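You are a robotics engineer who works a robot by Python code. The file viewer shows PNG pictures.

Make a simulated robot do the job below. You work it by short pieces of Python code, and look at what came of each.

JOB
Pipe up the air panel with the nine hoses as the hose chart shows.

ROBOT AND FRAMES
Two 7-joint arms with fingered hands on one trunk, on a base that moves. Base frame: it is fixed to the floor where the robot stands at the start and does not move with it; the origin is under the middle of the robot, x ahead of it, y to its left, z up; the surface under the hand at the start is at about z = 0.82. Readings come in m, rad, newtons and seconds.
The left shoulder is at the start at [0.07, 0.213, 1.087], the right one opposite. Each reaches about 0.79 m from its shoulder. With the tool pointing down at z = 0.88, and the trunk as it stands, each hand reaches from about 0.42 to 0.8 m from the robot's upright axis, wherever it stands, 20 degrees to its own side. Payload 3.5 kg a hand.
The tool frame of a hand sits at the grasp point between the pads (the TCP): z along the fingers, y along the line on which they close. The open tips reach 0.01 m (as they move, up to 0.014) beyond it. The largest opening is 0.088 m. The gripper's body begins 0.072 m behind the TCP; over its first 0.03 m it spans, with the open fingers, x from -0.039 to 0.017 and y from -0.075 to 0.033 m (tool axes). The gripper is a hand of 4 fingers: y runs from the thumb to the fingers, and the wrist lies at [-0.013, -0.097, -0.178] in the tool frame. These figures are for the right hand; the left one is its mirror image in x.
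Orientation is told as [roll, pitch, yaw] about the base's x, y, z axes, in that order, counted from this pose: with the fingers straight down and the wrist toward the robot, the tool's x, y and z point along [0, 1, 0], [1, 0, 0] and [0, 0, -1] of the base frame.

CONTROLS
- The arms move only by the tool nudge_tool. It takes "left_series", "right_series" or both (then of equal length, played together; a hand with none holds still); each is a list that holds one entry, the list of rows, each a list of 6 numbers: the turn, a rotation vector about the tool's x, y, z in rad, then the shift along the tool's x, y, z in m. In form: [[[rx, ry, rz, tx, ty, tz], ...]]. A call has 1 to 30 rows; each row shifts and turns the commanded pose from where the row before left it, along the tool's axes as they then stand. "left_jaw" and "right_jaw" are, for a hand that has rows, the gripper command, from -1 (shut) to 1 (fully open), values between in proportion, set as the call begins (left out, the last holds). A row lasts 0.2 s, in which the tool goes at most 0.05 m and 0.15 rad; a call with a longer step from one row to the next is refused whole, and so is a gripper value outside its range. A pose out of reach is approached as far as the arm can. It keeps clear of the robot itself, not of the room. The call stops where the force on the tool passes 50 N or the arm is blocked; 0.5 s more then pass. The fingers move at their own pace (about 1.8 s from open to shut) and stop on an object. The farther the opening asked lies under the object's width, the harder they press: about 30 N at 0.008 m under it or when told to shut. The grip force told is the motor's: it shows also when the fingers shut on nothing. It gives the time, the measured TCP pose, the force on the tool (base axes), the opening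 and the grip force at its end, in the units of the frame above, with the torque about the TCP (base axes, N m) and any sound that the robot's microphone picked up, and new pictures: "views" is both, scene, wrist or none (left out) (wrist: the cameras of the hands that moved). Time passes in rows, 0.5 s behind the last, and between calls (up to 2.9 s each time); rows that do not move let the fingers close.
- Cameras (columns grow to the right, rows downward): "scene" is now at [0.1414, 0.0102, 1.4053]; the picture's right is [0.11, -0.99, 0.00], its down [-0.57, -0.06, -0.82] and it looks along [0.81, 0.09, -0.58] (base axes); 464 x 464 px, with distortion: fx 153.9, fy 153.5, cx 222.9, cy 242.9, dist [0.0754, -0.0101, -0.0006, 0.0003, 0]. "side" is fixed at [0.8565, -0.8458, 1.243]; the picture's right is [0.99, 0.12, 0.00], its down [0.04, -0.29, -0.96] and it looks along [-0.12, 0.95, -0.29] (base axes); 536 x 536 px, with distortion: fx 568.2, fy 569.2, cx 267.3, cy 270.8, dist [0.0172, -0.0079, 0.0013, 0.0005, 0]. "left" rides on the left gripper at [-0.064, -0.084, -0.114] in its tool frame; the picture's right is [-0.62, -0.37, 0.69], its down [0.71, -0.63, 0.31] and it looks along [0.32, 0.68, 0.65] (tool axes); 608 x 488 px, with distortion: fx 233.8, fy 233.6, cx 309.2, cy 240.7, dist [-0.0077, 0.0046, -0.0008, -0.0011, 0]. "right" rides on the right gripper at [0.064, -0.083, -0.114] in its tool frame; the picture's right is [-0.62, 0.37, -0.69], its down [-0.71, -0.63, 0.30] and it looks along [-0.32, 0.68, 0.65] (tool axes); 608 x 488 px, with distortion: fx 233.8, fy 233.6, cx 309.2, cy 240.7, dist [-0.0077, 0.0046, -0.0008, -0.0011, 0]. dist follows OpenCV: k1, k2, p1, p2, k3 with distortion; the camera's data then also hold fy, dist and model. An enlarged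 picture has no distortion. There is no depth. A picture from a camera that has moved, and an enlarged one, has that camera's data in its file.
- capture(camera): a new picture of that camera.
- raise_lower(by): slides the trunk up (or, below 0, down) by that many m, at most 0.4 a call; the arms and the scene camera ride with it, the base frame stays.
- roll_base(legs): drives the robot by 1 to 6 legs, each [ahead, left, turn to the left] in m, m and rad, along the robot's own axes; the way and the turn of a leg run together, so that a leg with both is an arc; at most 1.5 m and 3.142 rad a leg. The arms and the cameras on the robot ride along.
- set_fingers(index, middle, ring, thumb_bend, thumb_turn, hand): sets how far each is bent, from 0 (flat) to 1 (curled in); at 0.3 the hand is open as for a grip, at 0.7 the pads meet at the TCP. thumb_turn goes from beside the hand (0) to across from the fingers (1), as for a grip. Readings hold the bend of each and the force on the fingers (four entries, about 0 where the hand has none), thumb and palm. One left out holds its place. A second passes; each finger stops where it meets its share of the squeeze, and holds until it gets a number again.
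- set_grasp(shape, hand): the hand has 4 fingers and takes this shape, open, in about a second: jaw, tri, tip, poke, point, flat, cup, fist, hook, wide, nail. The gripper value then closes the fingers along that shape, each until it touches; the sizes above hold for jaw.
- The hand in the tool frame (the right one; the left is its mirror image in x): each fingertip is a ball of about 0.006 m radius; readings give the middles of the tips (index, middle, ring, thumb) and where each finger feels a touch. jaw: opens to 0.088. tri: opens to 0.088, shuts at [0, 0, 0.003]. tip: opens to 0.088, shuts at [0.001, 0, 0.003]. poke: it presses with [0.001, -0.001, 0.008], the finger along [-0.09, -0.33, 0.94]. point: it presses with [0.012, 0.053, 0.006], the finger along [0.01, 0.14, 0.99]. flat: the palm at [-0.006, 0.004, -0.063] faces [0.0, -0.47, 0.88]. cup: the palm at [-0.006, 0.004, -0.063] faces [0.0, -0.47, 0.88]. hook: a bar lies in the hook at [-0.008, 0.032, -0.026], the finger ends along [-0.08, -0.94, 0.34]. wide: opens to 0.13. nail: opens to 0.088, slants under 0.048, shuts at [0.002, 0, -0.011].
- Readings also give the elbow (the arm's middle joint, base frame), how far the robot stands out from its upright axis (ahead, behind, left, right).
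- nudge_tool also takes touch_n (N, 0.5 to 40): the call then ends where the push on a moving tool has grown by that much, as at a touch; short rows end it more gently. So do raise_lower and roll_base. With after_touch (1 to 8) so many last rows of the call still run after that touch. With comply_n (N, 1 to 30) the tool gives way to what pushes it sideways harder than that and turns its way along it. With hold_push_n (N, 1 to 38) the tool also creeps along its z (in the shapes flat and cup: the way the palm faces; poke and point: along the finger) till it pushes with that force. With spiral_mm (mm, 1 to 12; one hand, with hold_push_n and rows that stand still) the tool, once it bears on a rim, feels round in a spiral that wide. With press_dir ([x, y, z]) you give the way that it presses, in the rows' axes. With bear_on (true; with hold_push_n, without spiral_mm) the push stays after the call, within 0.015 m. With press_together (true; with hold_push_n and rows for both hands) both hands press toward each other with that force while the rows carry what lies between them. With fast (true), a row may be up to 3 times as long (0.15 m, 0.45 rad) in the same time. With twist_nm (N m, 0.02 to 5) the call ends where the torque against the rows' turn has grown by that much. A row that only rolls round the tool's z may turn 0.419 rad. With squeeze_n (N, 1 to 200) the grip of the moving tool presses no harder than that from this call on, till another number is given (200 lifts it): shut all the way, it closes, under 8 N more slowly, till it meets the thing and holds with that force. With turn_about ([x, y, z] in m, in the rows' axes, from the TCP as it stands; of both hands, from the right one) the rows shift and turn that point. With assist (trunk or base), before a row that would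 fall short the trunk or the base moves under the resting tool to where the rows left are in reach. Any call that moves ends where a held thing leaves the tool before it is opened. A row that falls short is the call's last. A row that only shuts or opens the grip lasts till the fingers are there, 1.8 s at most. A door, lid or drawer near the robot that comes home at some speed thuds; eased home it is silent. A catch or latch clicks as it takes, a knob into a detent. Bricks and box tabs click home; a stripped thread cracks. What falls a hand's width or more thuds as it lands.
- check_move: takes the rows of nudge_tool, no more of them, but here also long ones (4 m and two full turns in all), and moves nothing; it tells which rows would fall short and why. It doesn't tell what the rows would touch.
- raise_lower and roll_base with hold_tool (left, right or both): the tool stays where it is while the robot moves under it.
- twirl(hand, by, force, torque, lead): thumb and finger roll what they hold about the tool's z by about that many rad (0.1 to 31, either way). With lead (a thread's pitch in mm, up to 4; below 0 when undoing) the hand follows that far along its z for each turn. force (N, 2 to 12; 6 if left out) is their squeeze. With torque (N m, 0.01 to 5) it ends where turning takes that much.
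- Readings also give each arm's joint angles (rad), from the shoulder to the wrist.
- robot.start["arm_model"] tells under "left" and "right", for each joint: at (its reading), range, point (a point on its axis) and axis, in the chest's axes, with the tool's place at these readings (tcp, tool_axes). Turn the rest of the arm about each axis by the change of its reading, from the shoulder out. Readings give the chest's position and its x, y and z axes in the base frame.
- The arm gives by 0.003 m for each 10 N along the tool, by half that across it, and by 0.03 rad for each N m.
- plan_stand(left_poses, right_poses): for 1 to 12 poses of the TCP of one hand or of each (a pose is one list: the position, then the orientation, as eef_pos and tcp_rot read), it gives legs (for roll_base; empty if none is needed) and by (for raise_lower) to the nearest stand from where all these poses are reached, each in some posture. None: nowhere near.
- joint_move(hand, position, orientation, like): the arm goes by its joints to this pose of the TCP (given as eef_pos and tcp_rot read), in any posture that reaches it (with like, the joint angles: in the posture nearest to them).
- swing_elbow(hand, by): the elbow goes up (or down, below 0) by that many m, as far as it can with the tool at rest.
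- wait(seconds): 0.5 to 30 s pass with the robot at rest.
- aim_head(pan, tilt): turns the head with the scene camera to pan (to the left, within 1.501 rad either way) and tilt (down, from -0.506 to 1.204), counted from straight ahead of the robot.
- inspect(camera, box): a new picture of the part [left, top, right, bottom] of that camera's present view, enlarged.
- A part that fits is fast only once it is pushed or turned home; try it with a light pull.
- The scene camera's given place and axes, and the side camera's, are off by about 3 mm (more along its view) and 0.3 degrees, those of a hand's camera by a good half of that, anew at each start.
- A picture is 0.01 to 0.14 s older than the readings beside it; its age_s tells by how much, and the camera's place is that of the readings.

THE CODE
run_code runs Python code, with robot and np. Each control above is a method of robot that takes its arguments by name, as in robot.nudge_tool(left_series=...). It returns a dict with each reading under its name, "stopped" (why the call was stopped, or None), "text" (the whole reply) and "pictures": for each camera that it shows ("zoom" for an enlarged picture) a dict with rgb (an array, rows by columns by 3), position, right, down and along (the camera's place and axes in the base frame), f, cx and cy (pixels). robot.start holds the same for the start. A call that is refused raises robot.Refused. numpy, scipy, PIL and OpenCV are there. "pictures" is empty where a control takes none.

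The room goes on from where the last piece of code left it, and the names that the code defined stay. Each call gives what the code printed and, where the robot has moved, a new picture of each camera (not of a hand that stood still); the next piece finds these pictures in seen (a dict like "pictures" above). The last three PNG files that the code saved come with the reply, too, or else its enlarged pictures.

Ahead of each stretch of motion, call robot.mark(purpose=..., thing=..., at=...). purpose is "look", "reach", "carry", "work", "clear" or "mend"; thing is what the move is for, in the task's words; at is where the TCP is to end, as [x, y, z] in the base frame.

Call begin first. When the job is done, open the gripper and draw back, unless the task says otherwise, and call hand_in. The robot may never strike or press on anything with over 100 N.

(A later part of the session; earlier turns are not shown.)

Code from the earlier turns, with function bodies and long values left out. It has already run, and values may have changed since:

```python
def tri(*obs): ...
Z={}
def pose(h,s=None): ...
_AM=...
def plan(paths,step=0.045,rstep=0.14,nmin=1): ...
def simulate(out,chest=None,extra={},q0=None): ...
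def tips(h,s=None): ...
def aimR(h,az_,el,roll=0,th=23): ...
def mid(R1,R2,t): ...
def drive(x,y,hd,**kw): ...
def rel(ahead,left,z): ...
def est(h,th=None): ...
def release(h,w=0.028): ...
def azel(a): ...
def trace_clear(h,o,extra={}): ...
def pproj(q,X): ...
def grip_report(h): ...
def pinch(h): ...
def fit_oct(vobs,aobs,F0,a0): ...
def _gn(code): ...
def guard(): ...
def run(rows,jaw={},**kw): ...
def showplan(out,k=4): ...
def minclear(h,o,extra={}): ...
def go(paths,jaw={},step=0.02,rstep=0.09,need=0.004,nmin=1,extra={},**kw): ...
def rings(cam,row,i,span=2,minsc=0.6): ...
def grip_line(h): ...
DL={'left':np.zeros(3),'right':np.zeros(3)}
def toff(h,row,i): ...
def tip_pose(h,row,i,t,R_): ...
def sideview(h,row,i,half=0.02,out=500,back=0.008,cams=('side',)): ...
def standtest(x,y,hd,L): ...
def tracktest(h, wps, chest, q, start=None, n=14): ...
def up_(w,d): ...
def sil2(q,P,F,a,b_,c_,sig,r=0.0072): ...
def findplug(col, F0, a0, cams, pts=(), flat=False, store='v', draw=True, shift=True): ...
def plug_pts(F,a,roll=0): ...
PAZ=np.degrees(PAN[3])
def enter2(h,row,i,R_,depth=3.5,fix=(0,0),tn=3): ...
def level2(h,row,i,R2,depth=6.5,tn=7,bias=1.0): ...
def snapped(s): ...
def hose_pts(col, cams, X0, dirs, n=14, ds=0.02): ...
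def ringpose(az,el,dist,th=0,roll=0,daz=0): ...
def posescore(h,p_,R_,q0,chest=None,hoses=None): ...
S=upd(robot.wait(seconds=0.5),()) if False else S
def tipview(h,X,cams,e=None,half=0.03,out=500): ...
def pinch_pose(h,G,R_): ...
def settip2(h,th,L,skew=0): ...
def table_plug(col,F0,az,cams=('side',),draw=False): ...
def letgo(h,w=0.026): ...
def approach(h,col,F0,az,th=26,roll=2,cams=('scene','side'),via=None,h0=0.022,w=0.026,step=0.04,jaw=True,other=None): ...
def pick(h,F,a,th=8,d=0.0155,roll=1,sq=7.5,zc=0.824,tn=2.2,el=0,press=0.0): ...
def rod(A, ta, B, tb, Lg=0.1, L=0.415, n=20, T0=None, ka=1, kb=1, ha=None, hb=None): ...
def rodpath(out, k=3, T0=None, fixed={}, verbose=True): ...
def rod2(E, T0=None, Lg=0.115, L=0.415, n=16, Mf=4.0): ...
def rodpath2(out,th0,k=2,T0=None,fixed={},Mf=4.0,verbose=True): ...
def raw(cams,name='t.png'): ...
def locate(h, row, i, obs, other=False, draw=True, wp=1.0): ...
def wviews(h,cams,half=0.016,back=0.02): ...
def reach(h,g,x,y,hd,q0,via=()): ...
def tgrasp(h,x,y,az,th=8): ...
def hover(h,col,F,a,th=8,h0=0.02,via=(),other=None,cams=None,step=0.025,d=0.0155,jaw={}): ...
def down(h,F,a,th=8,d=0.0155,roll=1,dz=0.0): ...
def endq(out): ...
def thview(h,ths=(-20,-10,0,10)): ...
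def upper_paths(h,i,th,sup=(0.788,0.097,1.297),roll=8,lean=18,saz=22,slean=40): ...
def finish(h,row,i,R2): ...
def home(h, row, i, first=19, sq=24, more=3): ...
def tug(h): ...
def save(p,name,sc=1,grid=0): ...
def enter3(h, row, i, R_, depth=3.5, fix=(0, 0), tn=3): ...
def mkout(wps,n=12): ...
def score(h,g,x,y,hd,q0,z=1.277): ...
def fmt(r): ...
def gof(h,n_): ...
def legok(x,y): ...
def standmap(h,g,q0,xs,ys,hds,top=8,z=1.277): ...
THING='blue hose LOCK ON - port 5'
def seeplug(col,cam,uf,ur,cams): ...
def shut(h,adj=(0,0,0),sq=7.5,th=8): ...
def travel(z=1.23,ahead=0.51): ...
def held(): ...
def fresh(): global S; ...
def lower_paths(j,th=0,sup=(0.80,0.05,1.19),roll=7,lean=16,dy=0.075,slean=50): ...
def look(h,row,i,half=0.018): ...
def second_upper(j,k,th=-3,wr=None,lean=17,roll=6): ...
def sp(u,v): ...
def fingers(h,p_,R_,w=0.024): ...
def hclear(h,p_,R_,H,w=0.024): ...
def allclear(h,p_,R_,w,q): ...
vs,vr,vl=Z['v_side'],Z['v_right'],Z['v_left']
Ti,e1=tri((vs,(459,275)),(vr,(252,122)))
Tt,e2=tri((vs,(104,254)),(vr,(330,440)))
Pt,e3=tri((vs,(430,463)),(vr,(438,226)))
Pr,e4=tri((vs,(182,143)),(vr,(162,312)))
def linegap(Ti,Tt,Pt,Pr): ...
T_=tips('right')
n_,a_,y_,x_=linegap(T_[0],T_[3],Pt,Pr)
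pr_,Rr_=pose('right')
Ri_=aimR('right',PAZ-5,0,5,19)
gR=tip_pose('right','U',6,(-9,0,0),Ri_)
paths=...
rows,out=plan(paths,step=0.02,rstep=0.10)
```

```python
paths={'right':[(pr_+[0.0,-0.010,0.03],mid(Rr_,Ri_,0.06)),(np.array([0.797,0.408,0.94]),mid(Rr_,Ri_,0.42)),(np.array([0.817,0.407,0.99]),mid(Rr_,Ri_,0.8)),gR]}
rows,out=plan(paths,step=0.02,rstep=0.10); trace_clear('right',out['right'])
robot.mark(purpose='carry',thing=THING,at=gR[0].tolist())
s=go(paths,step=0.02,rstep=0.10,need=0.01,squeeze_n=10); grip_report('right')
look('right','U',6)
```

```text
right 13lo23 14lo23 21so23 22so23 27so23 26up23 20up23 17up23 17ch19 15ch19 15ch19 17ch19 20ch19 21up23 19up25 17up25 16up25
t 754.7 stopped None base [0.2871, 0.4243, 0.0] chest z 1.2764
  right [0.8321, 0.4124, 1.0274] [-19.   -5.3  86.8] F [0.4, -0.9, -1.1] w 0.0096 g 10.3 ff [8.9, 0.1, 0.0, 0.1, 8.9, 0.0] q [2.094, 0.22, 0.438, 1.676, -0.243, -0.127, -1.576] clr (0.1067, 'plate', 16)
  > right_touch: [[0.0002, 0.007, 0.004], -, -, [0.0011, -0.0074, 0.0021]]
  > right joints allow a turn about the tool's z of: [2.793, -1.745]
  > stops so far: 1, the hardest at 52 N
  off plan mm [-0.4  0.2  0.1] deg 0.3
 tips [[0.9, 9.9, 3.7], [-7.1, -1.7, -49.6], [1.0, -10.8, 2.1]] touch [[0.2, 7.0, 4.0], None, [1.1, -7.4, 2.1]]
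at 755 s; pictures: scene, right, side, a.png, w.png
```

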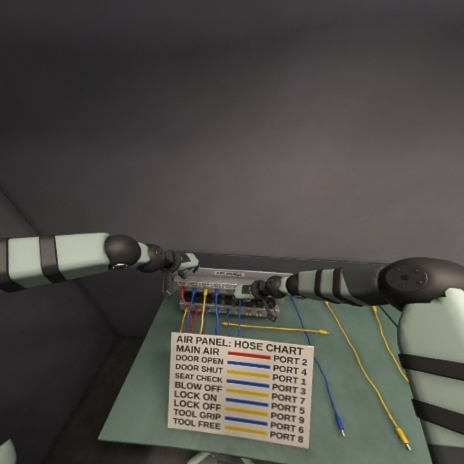

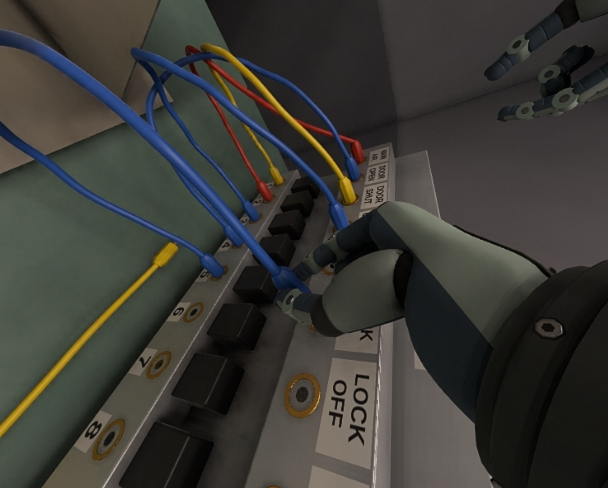

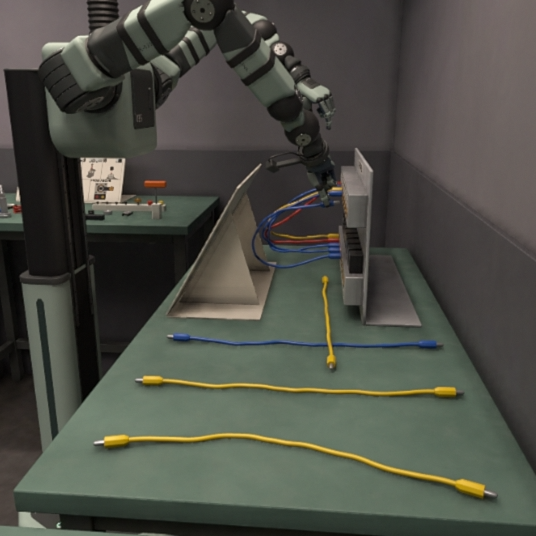

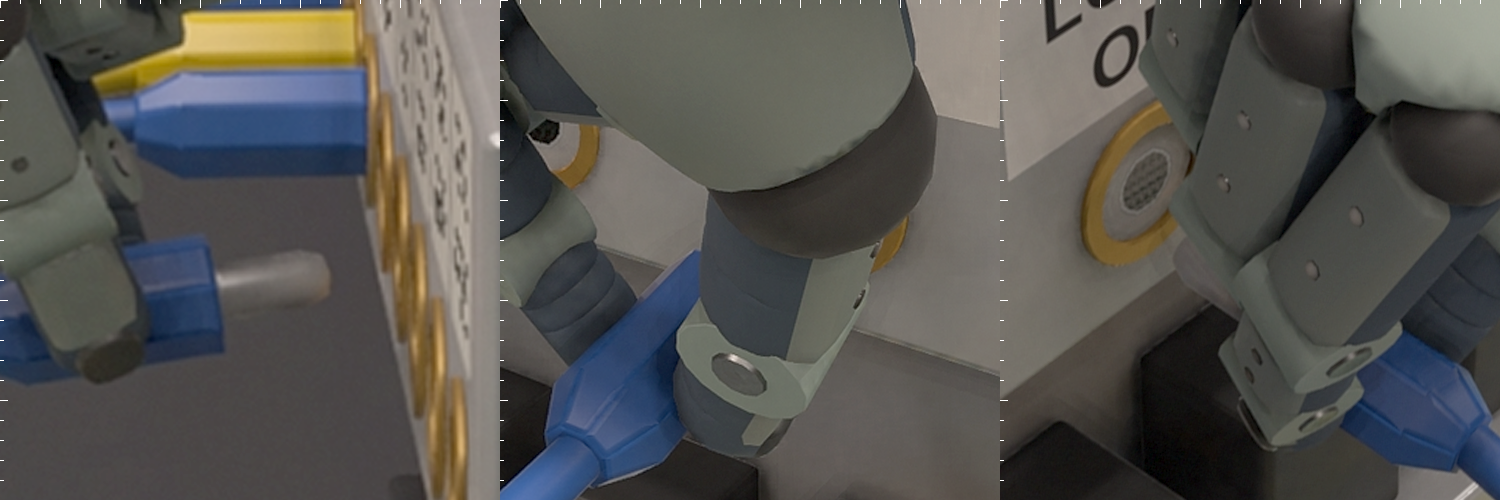

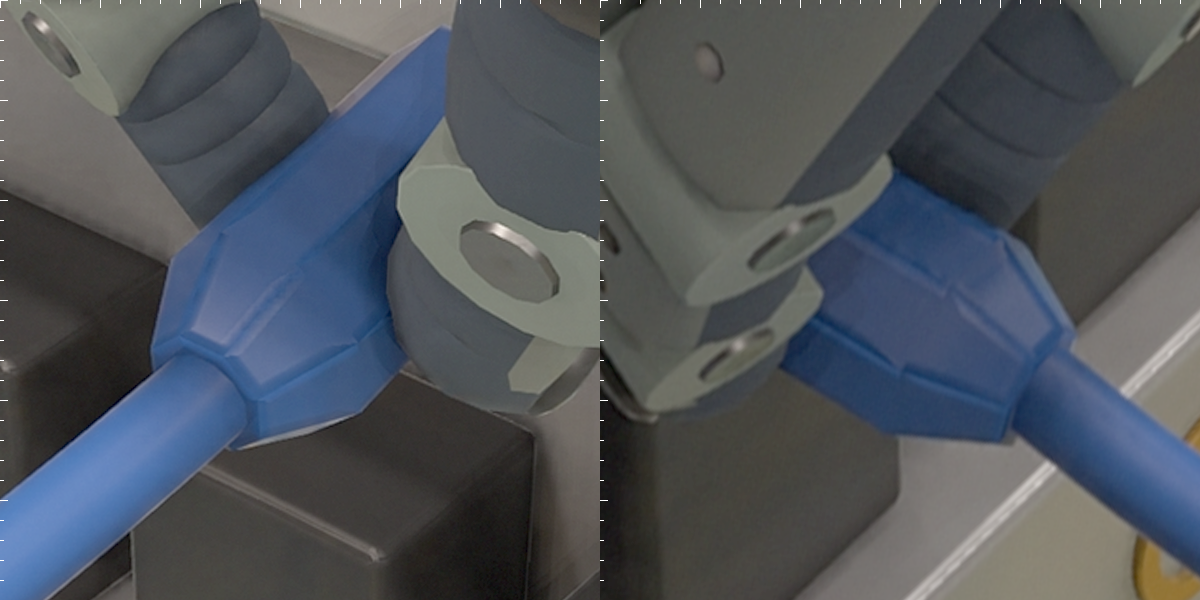

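```python
locate('right','U',6,[('side',(330,274),0.014),('side',(217,293),0),('side',((145,245),(207,237)),'dir'),('w_right',(203,392),-0.0298),('w_right',((170,262),(443,27)),'dir'),('w_right',((362,410),(405,362)),'dir'),('w_left',(440,386),-0.0298),('w_left',((181,365),(290,433)),'dir'),('w_left',((295,167),(420,240)),'dir')],other=True)
```

```text
rings right U7(-0.2,0.0|0.85) L5(-1.4,2.6|0.64) L6(-0.4,1.8|0.77) L7(0.2,1.4|0.67) L8(0.6,1.2|0.79)
 rings left U4(-0.6,0.6|0.65) U5(-1.0,-0.2|0.80) U6(-0.2,-0.2|0.60) L4(-0.6,0.8|0.64) L6(-1.0,-0.4|0.67) L7(-1.2,-0.6|0.64)
right F_tool [-13.7   1.5   6.8] tip_tool [-27.2   3.6   9.7] theta 11.8  skew 8.4
  chi 3.2 hand offset [-0.7 -0.2  0.2] grip centre behind front 15.1 tip sd [0.3 0.7 0.3]
tip to port (in, left, up) mm [-8.3  2.4 -3.6] plug yaw 2.8 pitch 7.9
at 755 s; pictures: t.png
```

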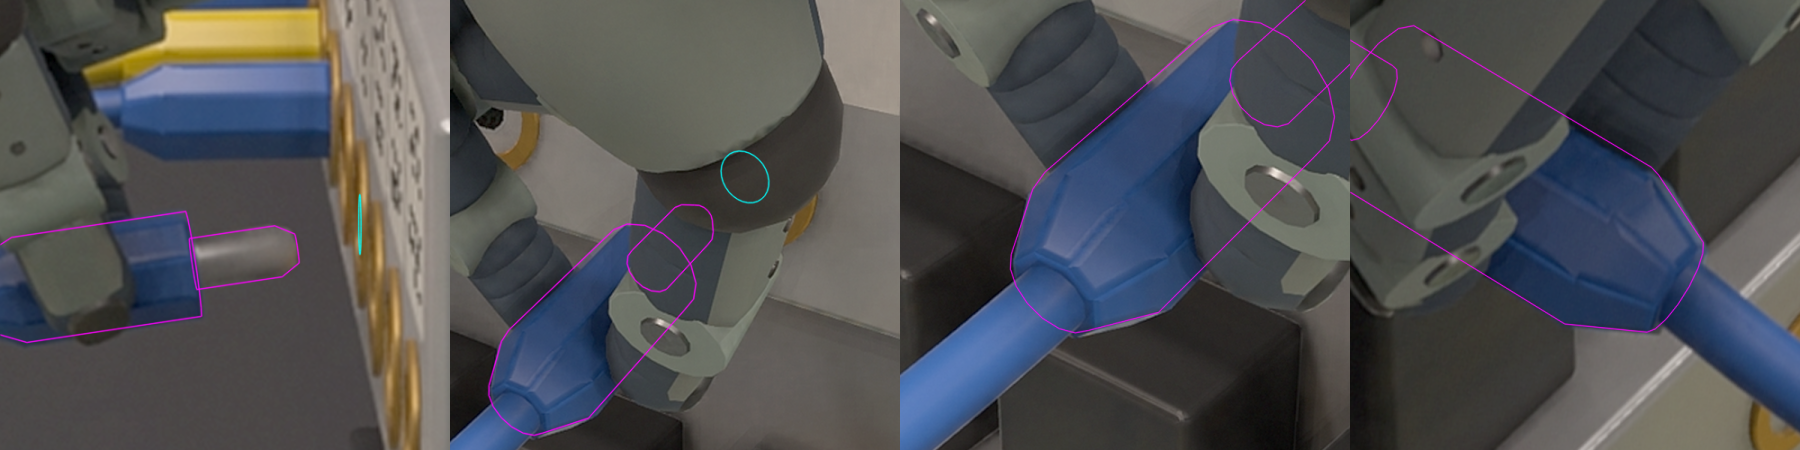

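```python
Ri_=aimR('right',PAZ-5,0,5,22)
enter3('right','U',6,Ri_,depth=4)
sideview('right','U',6,cams=('side','left'),back=0.012,half=0.025)
```

```text
tip to port (in, left, up) mm [-8.3  2.4 -3.6] plug yaw 2.8 pitch 7.9
t 756.5 stopped None base [0.2871, 0.4243, 0.0] chest z 1.2764
  right [0.8444, 0.4107, 1.0295] [-21.9  -5.   86.5] F [-0.2, -0.6, 0.2] w 0.0095 g 9.7 ff [9.1, 0.1, 0.1, 0.0, 9.5, 0.0] q [2.093, 0.211, 0.433, 1.662, -0.246, -0.091, -1.597] clr (0.1047, 'plate', 16)
  > right_touch: [[0.0007, 0.0062, 0.0044], -, -, [0.0005, -0.0081, 0.0032]]
  > right joints allow a turn about the tool's z of: [2.618, -1.745]
  > stops so far: 1, the hardest at 52 N
tip to port (in, left, up) mm [ 4.  -0.1  0.1] plug yaw 2.3 pitch 10.7
 tips [[2.4, 8.9, 3.9], [-7.1, -1.7, -49.6], [1.2, -12.4, 2.0]] touch [[0.7, 6.2, 4.4], None, [0.5, -8.1, 3.2]]
at 757 s; pictures: scene, right, side, t.png
```

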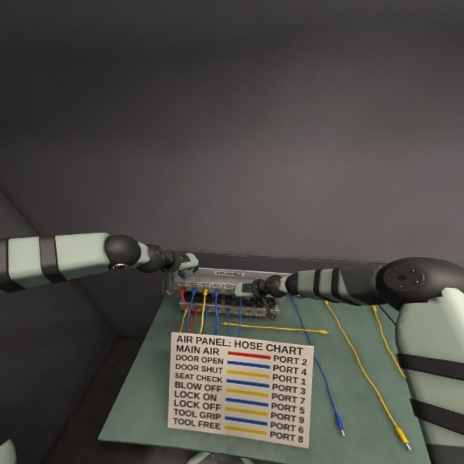

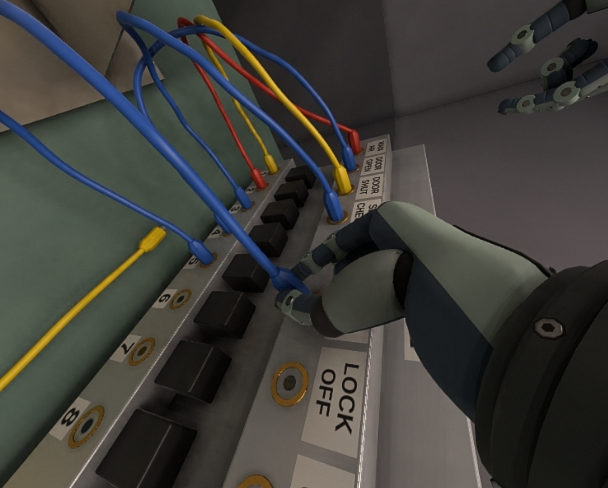

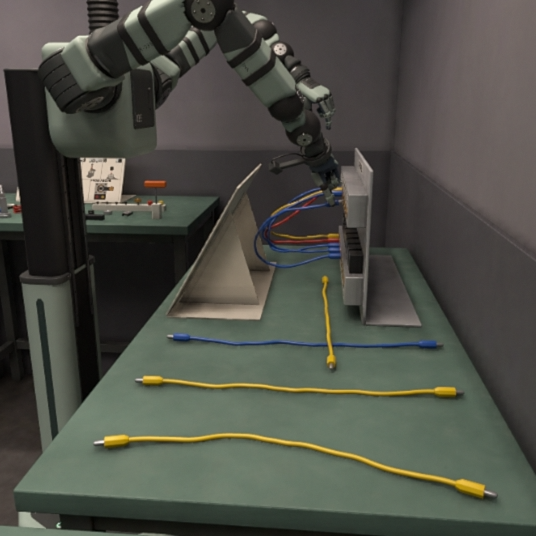

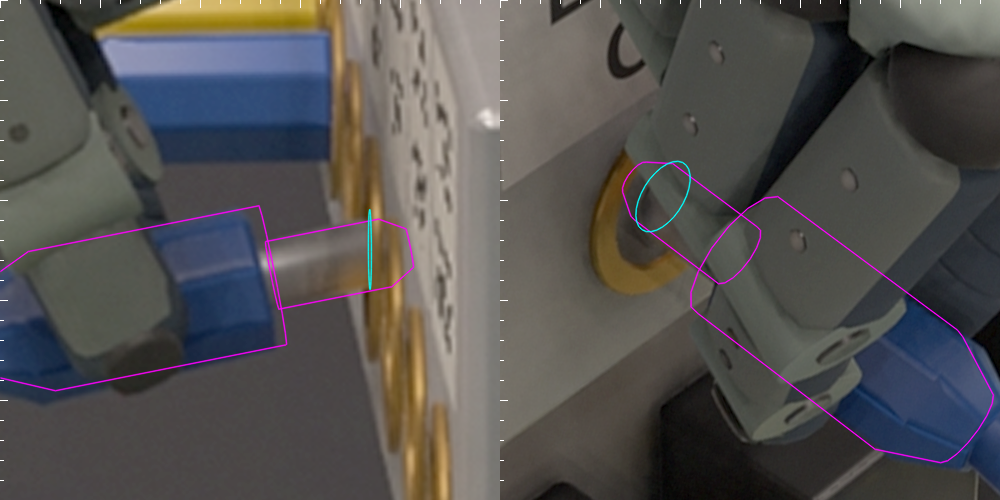

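```python
DL['right']=DL['right']+np.array([-0.001,0,-0.0006])
finish('right','U',6,aimR('right',PAZ+1,0,5,34))
```

```text
t 758.1 stopped None base [0.2871, 0.4243, 0.0] chest z 1.279
  right [0.8455, 0.4124, 1.0334] [-34.1  -4.8  92.8] F [-2.7, -1.0, -1.0] w 0.0095 g 9.6 ff [8.8, 0.0, 0.0, 0.0, 9.8, 0.0] q [2.089, 0.236, 0.405, 1.747, -0.335, 0.07, -1.847] clr (0.0938, 'chart', 16)
  > right_touch: [[0.0021, 0.0049, 0.0036], -, -, [0.0021, -0.008, 0.0018]]
  > right joints allow a turn about the tool's z of: [2.793, -1.396]
  > stops so far: 1, the hardest at 52 N
tip to port (in, left, up) mm [ 5.5  0.5 -2. ] plug yaw -0.0 pitch -0.0
t 761.2 stopped None base [0.287, 0.4243, 0.0] chest z 1.2785
  right [0.857, 0.4121, 1.0349] [-33.6  -4.9  93.4] F [-14.6, -0.3, 1.5] w 0.007 g 24.0 ff [24.5, 0.1, 0.0, 0.0, 24.4, 0.0] q [2.063, 0.225, 0.407, 1.663, -0.34, 0.003, -1.827] clr (0.1047, 'chart', 16)
  > right_touch: [[0.0006, 0.006, 0.0027], -, -, [0.0031, -0.0078, 0.0023]]
  > right joints allow a turn about the tool's z of: [2.967, -1.571]
  > heard: snap
  > stops so far: 1, the hardest at 52 N
 tips [[1.0, 8.9, 2.6], [-7.1, -1.7, -49.6], [3.0, -11.3, 1.9]] touch [[0.6, 6.0, 2.7], None, [3.1, -7.8, 2.3]]
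SNAP
at 761 s; pictures: scene, right, side, t.png
```

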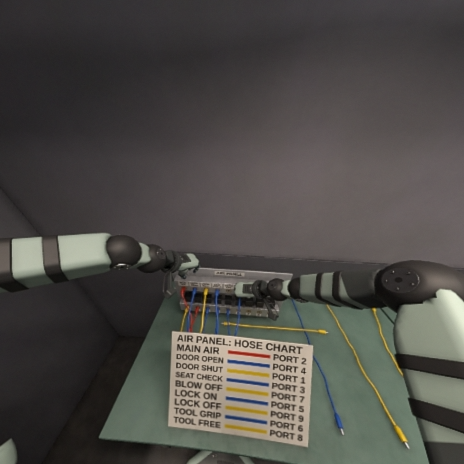

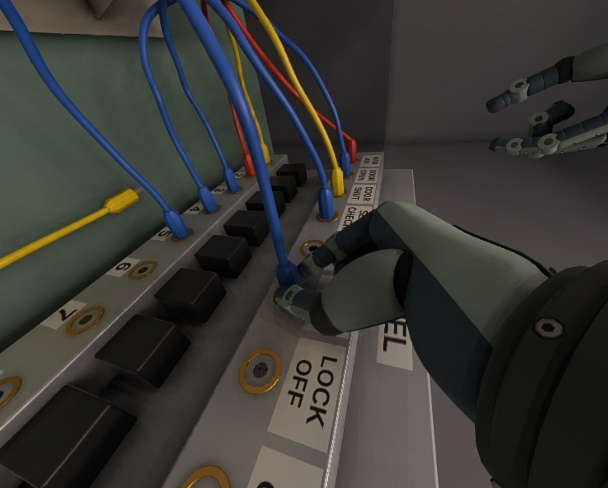

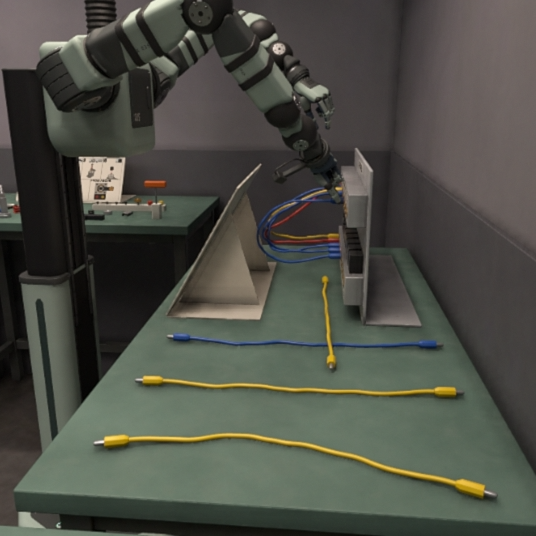

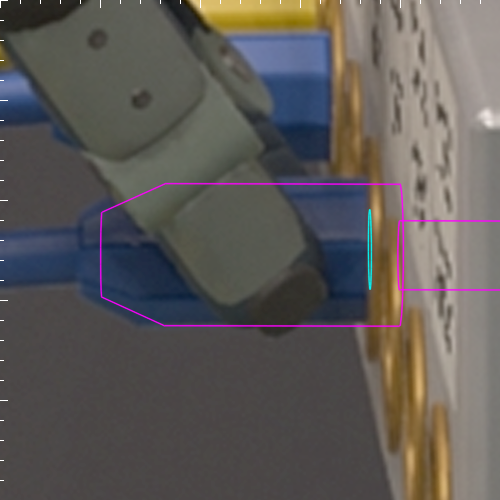

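```python
tug('right')
robot.mark(purpose='clear',thing=THING,at=[0.83,0.33,1.16])
release('right',0.028)
pr_,Rr_=pose('right'); pl_,Rl_=pose('left')
wr=(rel(0.55,-0.09,1.165),aimR('right',-58,0,4,15)); wl=(rel(0.53,0.19,1.185),aimR('left',72,0,3,15))
paths={'right':[(pr_+[-0.013,-0.002,0.028],Rr_),(pr_+[-0.025,-0.03,0.09],mid(Rr_,wr[1],0.35)),wr],'left':[wl]}
rows,out=plan(paths,step=0.03,rstep=0.12); simulate(out)
s=go(paths,step=0.03,rstep=0.12,need=0.003)
Y1r=table_plug('y',np.array([0.860,0.011,0.827]),-84,cams=('side',))
for st in ((0.25,0.02,0),(0.27,0.0,0),(0.27,0.04,0)):
    print(st,fmt(score('right',tgrasp('right',0.86,0.011,-84),*st,S['right_joint angles'])),[fmt(score('left',tgrasp('left',x_,0.16,88),*st,S['left_joint angles'])) for x_ in (0.85,0.82)],fmt(score('right',up_(tgrasp('right',0.78,-0.29,-95,22),0.055),*st,S['right_joint angles'])))
```

```text
t 762.9 stopped None base [0.2873, 0.4243, 0.0] chest z 1.2788
  right [0.852, 0.4124, 1.0357] [-34.4  -4.8  92.7] F [5.8, 0.8, -0.4] w 0.0066 g 15.0 ff [12.2, 0.0, 0.0, 0.0, 9.8, 0.1] q [2.089, 0.23, 0.401, 1.73, -0.34, 0.065, -1.841] clr (0.098, 'chart', 16)
  > right_touch: [[0.0013, 0.005, 0.0025], -, -, [-0.0046, -0.0061, 0.0026]]
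  > right joints allow a turn about the tool's z of: [2.793, -1.396]
  > stops so far: 1, the hardest at 52 N
pull N 5.8
t 766.1 stopped None base [0.2871, 0.4243, 0.0] chest z 1.2787
  right [0.8549, 0.4117, 1.0414] [-34.   -4.7  93.1] F [-0.1, -0.5, -0.6] w 0.03 g 0.1 ff [0.0, 0.0, 0.0, 0.0, 0.0, 0.0] q [2.1, 0.227, 0.403, 1.712, -0.333, 0.035, -1.824] clr (0.1058, 'chart', 16)
  > left_mean force: [0.14, -0.09, -0.07]
  > right_mean force: [-0.13, 0.46, 1.44]
  > right joints allow a turn about the tool's z of: [2.793, -1.571]
  > stops so far: 1, the hardest at 52 N
 sim right n 12 err 0.0002 clear (0.0086, 'up', 25) limit margin 0.39 q [ 2.58  0.18  0.52  1.92  0.38  0.04 -0.58]
 sim left n 12 err 0.0001 clear (0.0961, 'plate', 28) limit margin 0.44 q [ 2.52  0.56  0.8   2.    0.89  0.09 -0.63]
 arm-arm 0.128
t 769.7 stopped None base [0.2871, 0.4243, 0.0] chest z 1.2787
  right [0.8317, 0.3328, 1.1583] [-14.8  -4.3  31.9] F [0.8, 0.2, 0.6] w 0.03 g 0.1 ff [0.0, 0.0, 0.0, 0.0, 0.0, 0.1] q [2.587, 0.187, 0.513, 1.972, 0.372, 0.082, -0.559] clr (0.2062, 'chart', 16)
  left [0.8187, 0.6141, 1.1779] [ 15.3  -2.8 -18.1] F [-0.1, 0.1, 0.9] w 0.0267 g 0.1 ff [0.0, 0.0, 0.0, 0.1, 0.1, 0.0] q [2.517, 0.548, 0.784, 2.011, 0.88, 0.106, -0.623] clr (0.2288, 'chart', 16)
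  > left joints allow a turn about the tool's z of: [3.316, -1.745]
  > right joints allow a turn about the tool's z of: [1.047, -3.316]
  > stops so far: 1, the hardest at 52 N
  off plan mm [-5.4 -1.5 -6.7] deg 0.4
  off plan mm [ 1.6 -0.2 -7.1] deg 0.4
 plug F [0.8559 0.0103 0.827 ] az,el (-88.9, 0.0) cam shifts [] cost -83
(0.25, 0.02, 0) e0 c120ch19 m0.05 ['e0 c12ch11 m0.49', 'e0 c9ch12 m0.52'] e0 c300wa28 m0.55
(0.27, 0.0, 0) e0 c120ch19 m0.05 ['e0 c19ch11 m0.57', 'e0 c12ch12 m0.59'] e0 c300wa28 m0.49
(0.27, 0.04, 0) e0 c120ch19 m0.08 ['e0 c18ch11 m0.45', 'e0 c13ch12 m0.47'] e0 c300wa28 m0.62
at 770 s; pictures: scene, right, left, side, 1851_zoom.png
```

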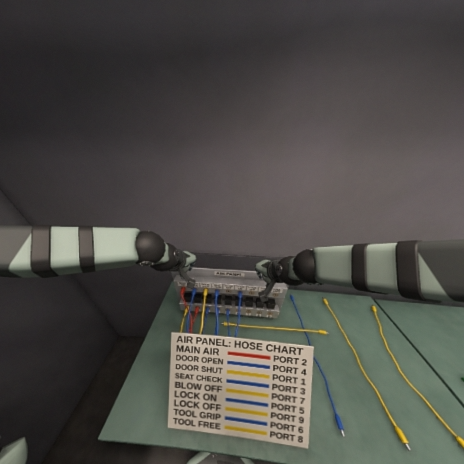

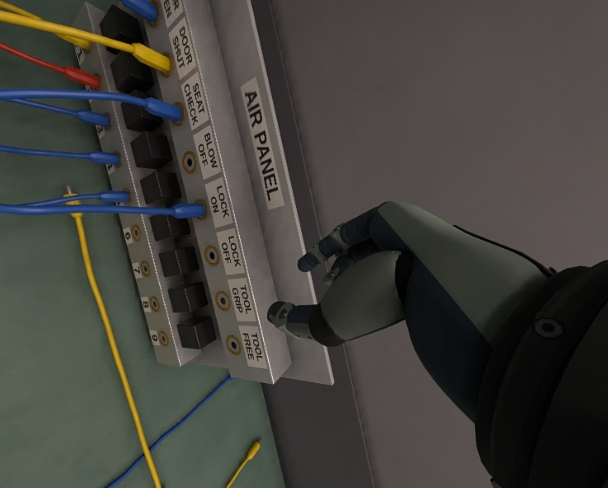

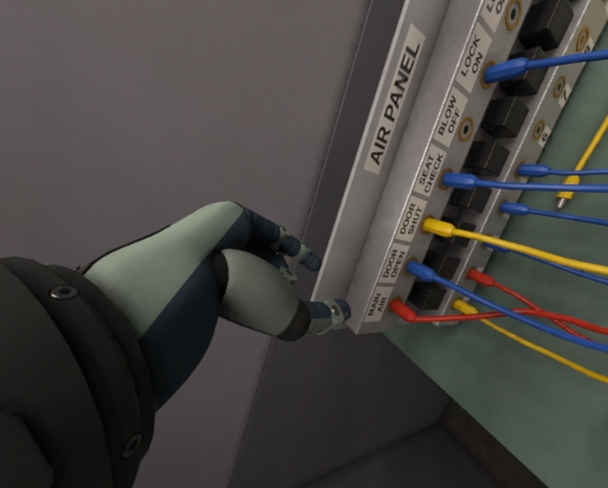

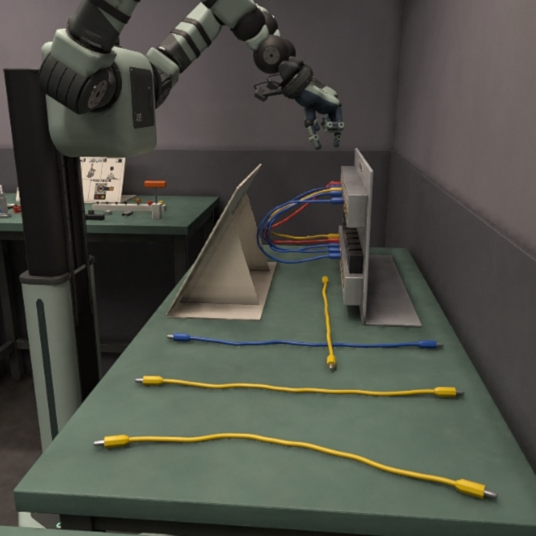

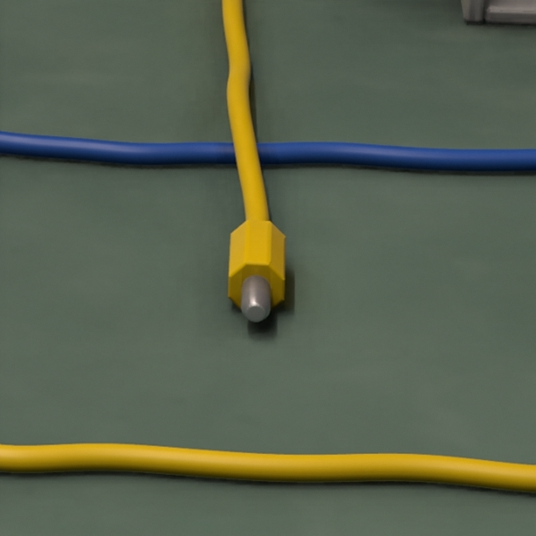

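```python
for st in ((0.30,0.05,0),(0.32,0.08,0),(0.30,0.10,0),(0.30,0.05,10),(0.32,0.03,10),(0.34,0.06,5),(0.30,0.0,15)):
    r=score('right',tgrasp('right',0.856,0.011,-85),*st,S['right_joint angles'])
    print(st,legok(*st[:2]),fmt(r),r[3].round(2),[fmt(score('left',tgrasp('left',x_,0.152,87),*st,S['left_joint angles'])) for x_ in (0.85,0.82)],fmt(score('right',up_(tgrasp('right',0.78,-0.29,-95,22),0.055),*st,S['right_joint angles'])))
print(_AM['right']['rng'])
```

```text
(0.3, 0.05, 0) True e0 c117ch19 m0.10 [ 1.58 -0.31  0.39  1.22  0.58  0.31  0.03] ['e0 c29ch11 m0.42', 'e0 c24ch12 m0.42'] e0 c300wa28 m0.64
(0.32, 0.08, 0) True e0 c117ch19 m0.16 [ 1.63 -0.24  0.38  1.39  0.56  0.42  0.06] ['e0 c34ch11 m0.33', 'e0 c29ch11 m0.31'] e0 c300wa28 m0.58
(0.3, 0.1, 0) True e0 c117ch19 m0.23 [ 1.62 -0.17  0.38  1.34  0.5   0.4  -0.04] ['e0 c24ch11 m0.27', 'e0 c21ch11 m0.26'] e0 c300wa28 m0.67
(0.3, 0.05, 10) True e0 c117ch19 m0.27 [ 1.64 -0.13  0.36  1.43  0.59  0.43  0.15] ['e0 c15ch11 m0.21', 'e0 c13ch11 m0.23'] e0 c300wa28 m0.52
(0.32, 0.03, 10) True e0 c117ch19 m0.20 [ 1.65 -0.2   0.37  1.46  0.65  0.43  0.24] ['e0 c23ch11 m0.28', 'e0 c19ch12 m0.29'] e0 c300wa28 m0.45
(0.34, 0.06, 5) True e0 c117ch19 m0.17 [ 1.66 -0.23  0.37  1.52  0.63  0.48  0.22] ['e0 c36ch11 m0.29', 'e0 c30ch12 m0.28'] e0 c300wa28 m0.45
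(0.3, 0.0, 15) True e0 c117ch19 m0.23 [ 1.63 -0.17  0.36  1.39  0.66  0.37  0.26] ['e0 c12ch11 m0.25', 'e0 c10ch12 m0.28'] e0 c300wa28 m0.45
[[-1.1519  2.9671]
 [-0.4014  2.5656]
 [-2.5656  2.5656]
 [ 0.0349  2.5133]
 [-1.4661  1.4661]
 [-2.0071  2.0071]
 [-3.002   3.002 ]]
at 770 s; pictures: none, as the robot has not moved
```

```python
THING='yellow hose BLOW OFF - port 7'
robot.mark(purpose='reach',thing=THING,at=[0.855,0.026,0.83])
s=drive(0.32,0.08,0); fresh()
F,a=table_plug('y',Y1r[0],-87,cams=('right','side','scene'))
g_=tgrasp('right',F[0],F[1],azel(a)[0]); rows,out=plan({'right':[up_(g_,0.06),up_(g_,0.02)]},step=0.035,rstep=0.12); simulate(out)
F,a=hover('right','y',F,a,step=0.035)
```

```text
t 772.2 stopped None base [0.3203, 0.0868, 0.004] chest z 1.2797
  left [0.8529, 0.2756, 1.1783] [ 15.1  -2.8 -18.2] F [0.8, 1.1, 0.5] w 0.0267 g 0.0 ff [0.0, 0.0, 0.0, 0.0, 0.0, 0.1] q [2.517, 0.548, 0.784, 2.012, 0.88, 0.106, -0.621] clr (0.2347, 'chart', 16)
  right [0.8645, -0.0061, 1.1586] [-15.2  -4.2  31.7] F [0.4, 0.7, -0.3] w 0.03 g 0.0 ff [0.0, 0.1, 0.0, 0.0, 0.1, 0.1] q [2.587, 0.185, 0.515, 1.97, 0.374, 0.079, -0.559] clr (0.3105, 'chart', 16)
  > stops so far: 1, the hardest at 52 N
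settled by [[-0.3, -1.6, -0.1], [-1.4, 0.9, -0.9]]
 plug F [0.8559 0.0086 0.827 ] az,el (-89.6, -0.0) cam shifts [-0.1 -0.5  0.3  0.1] cost -302
 sim right n 11 err 0.0001 clear (0.0514, 'table', 28) limit margin 0.20 q [ 1.68 -0.2   0.44  1.44  0.64  0.41  0.12]
 arm-arm 0.130
t 774.8 stopped None base [0.3203, 0.0866, 0.004] chest z 1.2791
  right [0.8571, 0.0224, 0.8554] [-8.  -0.9  0.6] F [0.2, -1.0, -0.3] w 0.03 g 0.1 ff [0.0, 0.0, 0.0, 0.0, 0.0, 0.0] q [1.707, -0.209, 0.429, 1.47, 0.639, 0.412, 0.141] clr (0.1291, 'chart', 14)
  > right joints allow a turn about the tool's z of: [0.873, -2.094]
  > stops so far: 1, the hardest at 52 N
  off plan mm [ 1.3 -2.2  4.4] deg 0.2
 plug F [0.8546 0.0071 0.8273] az,el (-89.1, -0.7) cam shifts [ 1.2 -0.3] cost -143
at 775 s; pictures: scene, right, left, side, t.png
```

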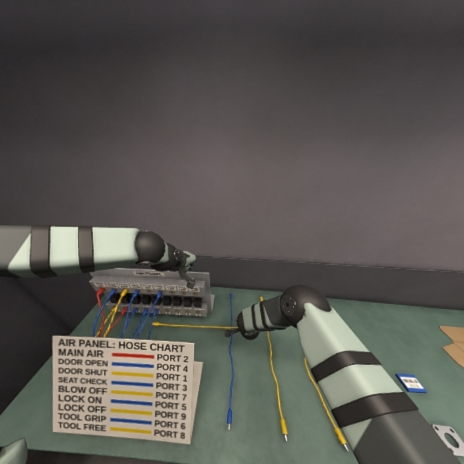

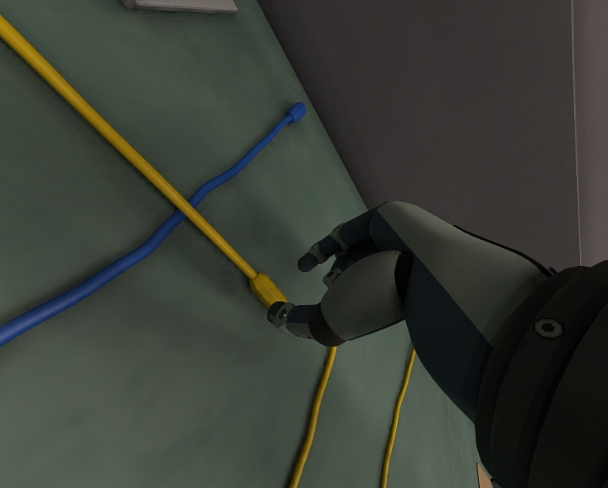

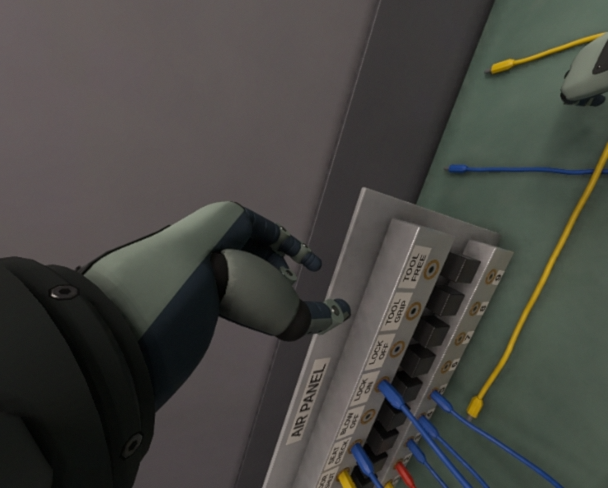

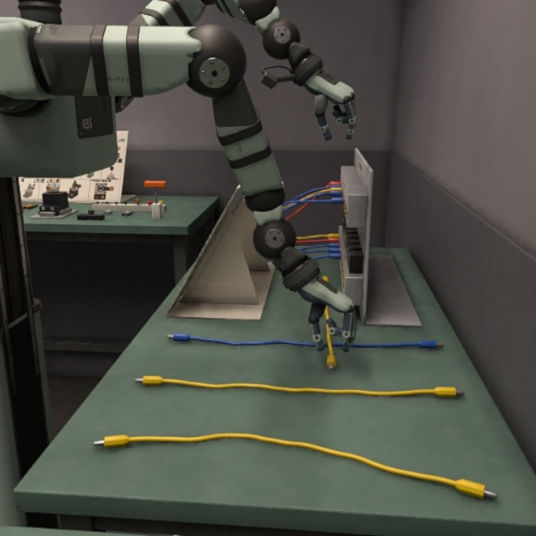

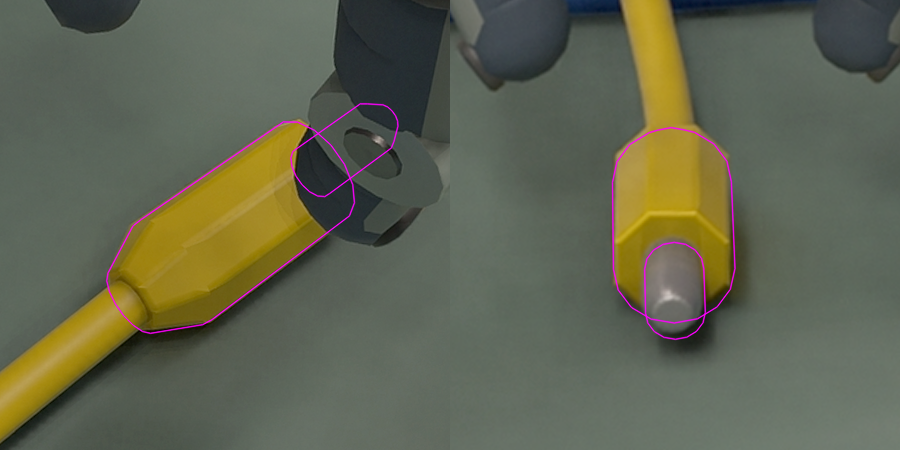

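```python
import inspect as _insp
robot.mark(purpose='reach',thing=THING,at=[0.855,0.022,0.828])
down('right',F,a)
```

```text
t 777.2 stopped stopped in row 8 (right hand): the force on the tool changed by as much as was asked; the commanded pose now lies on the row's line, as far along as the tool got base [0.3204, 0.0866, 0.004] chest z 1.2791
  right [0.8548, 0.0245, 0.832] [-8.  -0.8  0.6] F [-0.1, -0.7, 0.7] w 0.0297 g 0.0 ff [0.0, 0.0, 0.1, 0.0, 0.0, 0.1] q [1.639, -0.223, 0.407, 1.41, 0.625, 0.426, 0.133] clr (0.1268, 'chart', 14)
  > right joints allow a turn about the tool's z of: [0.698, -1.92]
  > stops so far: 1, the hardest at 52 N
  > stopped in row 8 (right hand): the force on the tool changed by as much as was asked; the commanded pose now lies on the row's line, as far along as the tool got
  off plan mm [0.5 1.5 1.5] deg 0.3
  tips z [0.8292 0.8298] axis z 0.8275 fk-read [-1.5 -1.8  1.7]
at 777 s; pictures: scene, right, side, t.png
```

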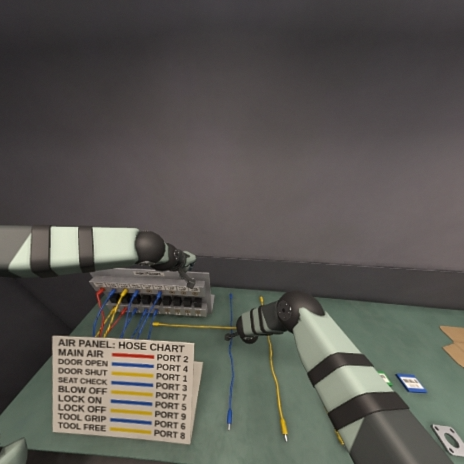

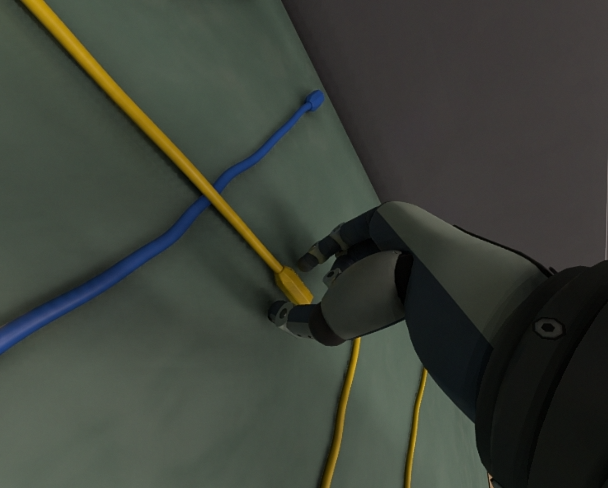

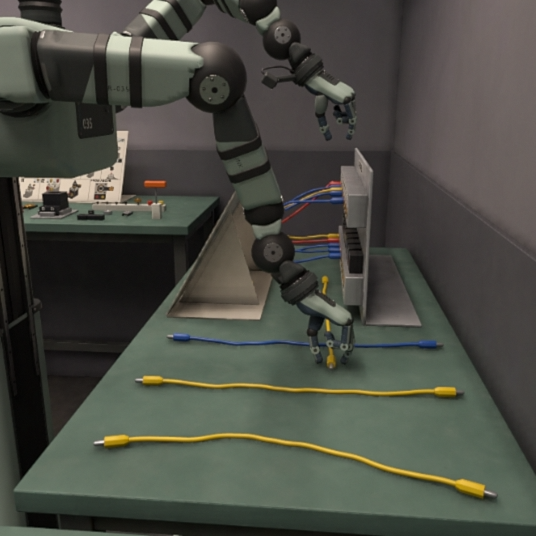

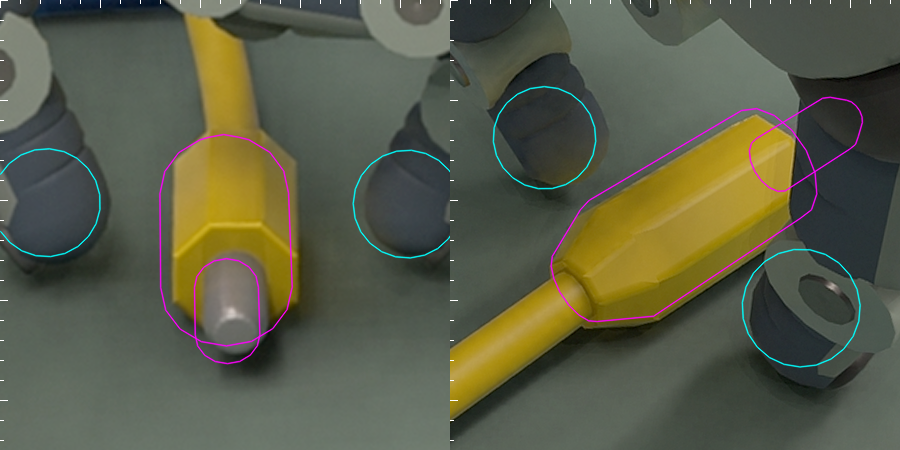

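```python
shut('right',adj=(0,-1.2,-1.5))
```

```text
t 779.0 stopped None base [0.3203, 0.0866, 0.004] chest z 1.2791
  right [0.8557, 0.0223, 0.8306] [-8.  -0.9  0.6] F [0.2, -1.4, -1.0] w 0.0104 g 7.8 ff [6.5, 0.0, 0.1, 0.0, 6.6, 0.0] q [1.637, -0.222, 0.403, 1.412, 0.623, 0.429, 0.133] clr (0.1278, 'chart', 14)
  > left_mean force: [-0.04, 0.15, 0.21]
  > right_mean force: [0.07, 0.07, -0.1]
  > right_touch: [[0.0016, 0.0079, 0.0026], -, -, [0.0016, -0.0056, 0.0018]]
  > right joints allow a turn about the tool's z of: [0.698, -1.92]
  > stops so far: 1, the hardest at 52 N
 tips [[1.0, 10.9, 3.1], [-7.0, -3.1, -43.5], [-0.6, -9.2, 2.5]] touch [[1.6, 7.9, 2.6], None, [1.6, -5.6, 1.8]]
  tips z [0.8276 0.8281]
at 779 s; pictures: scene, right, side, t.png
```

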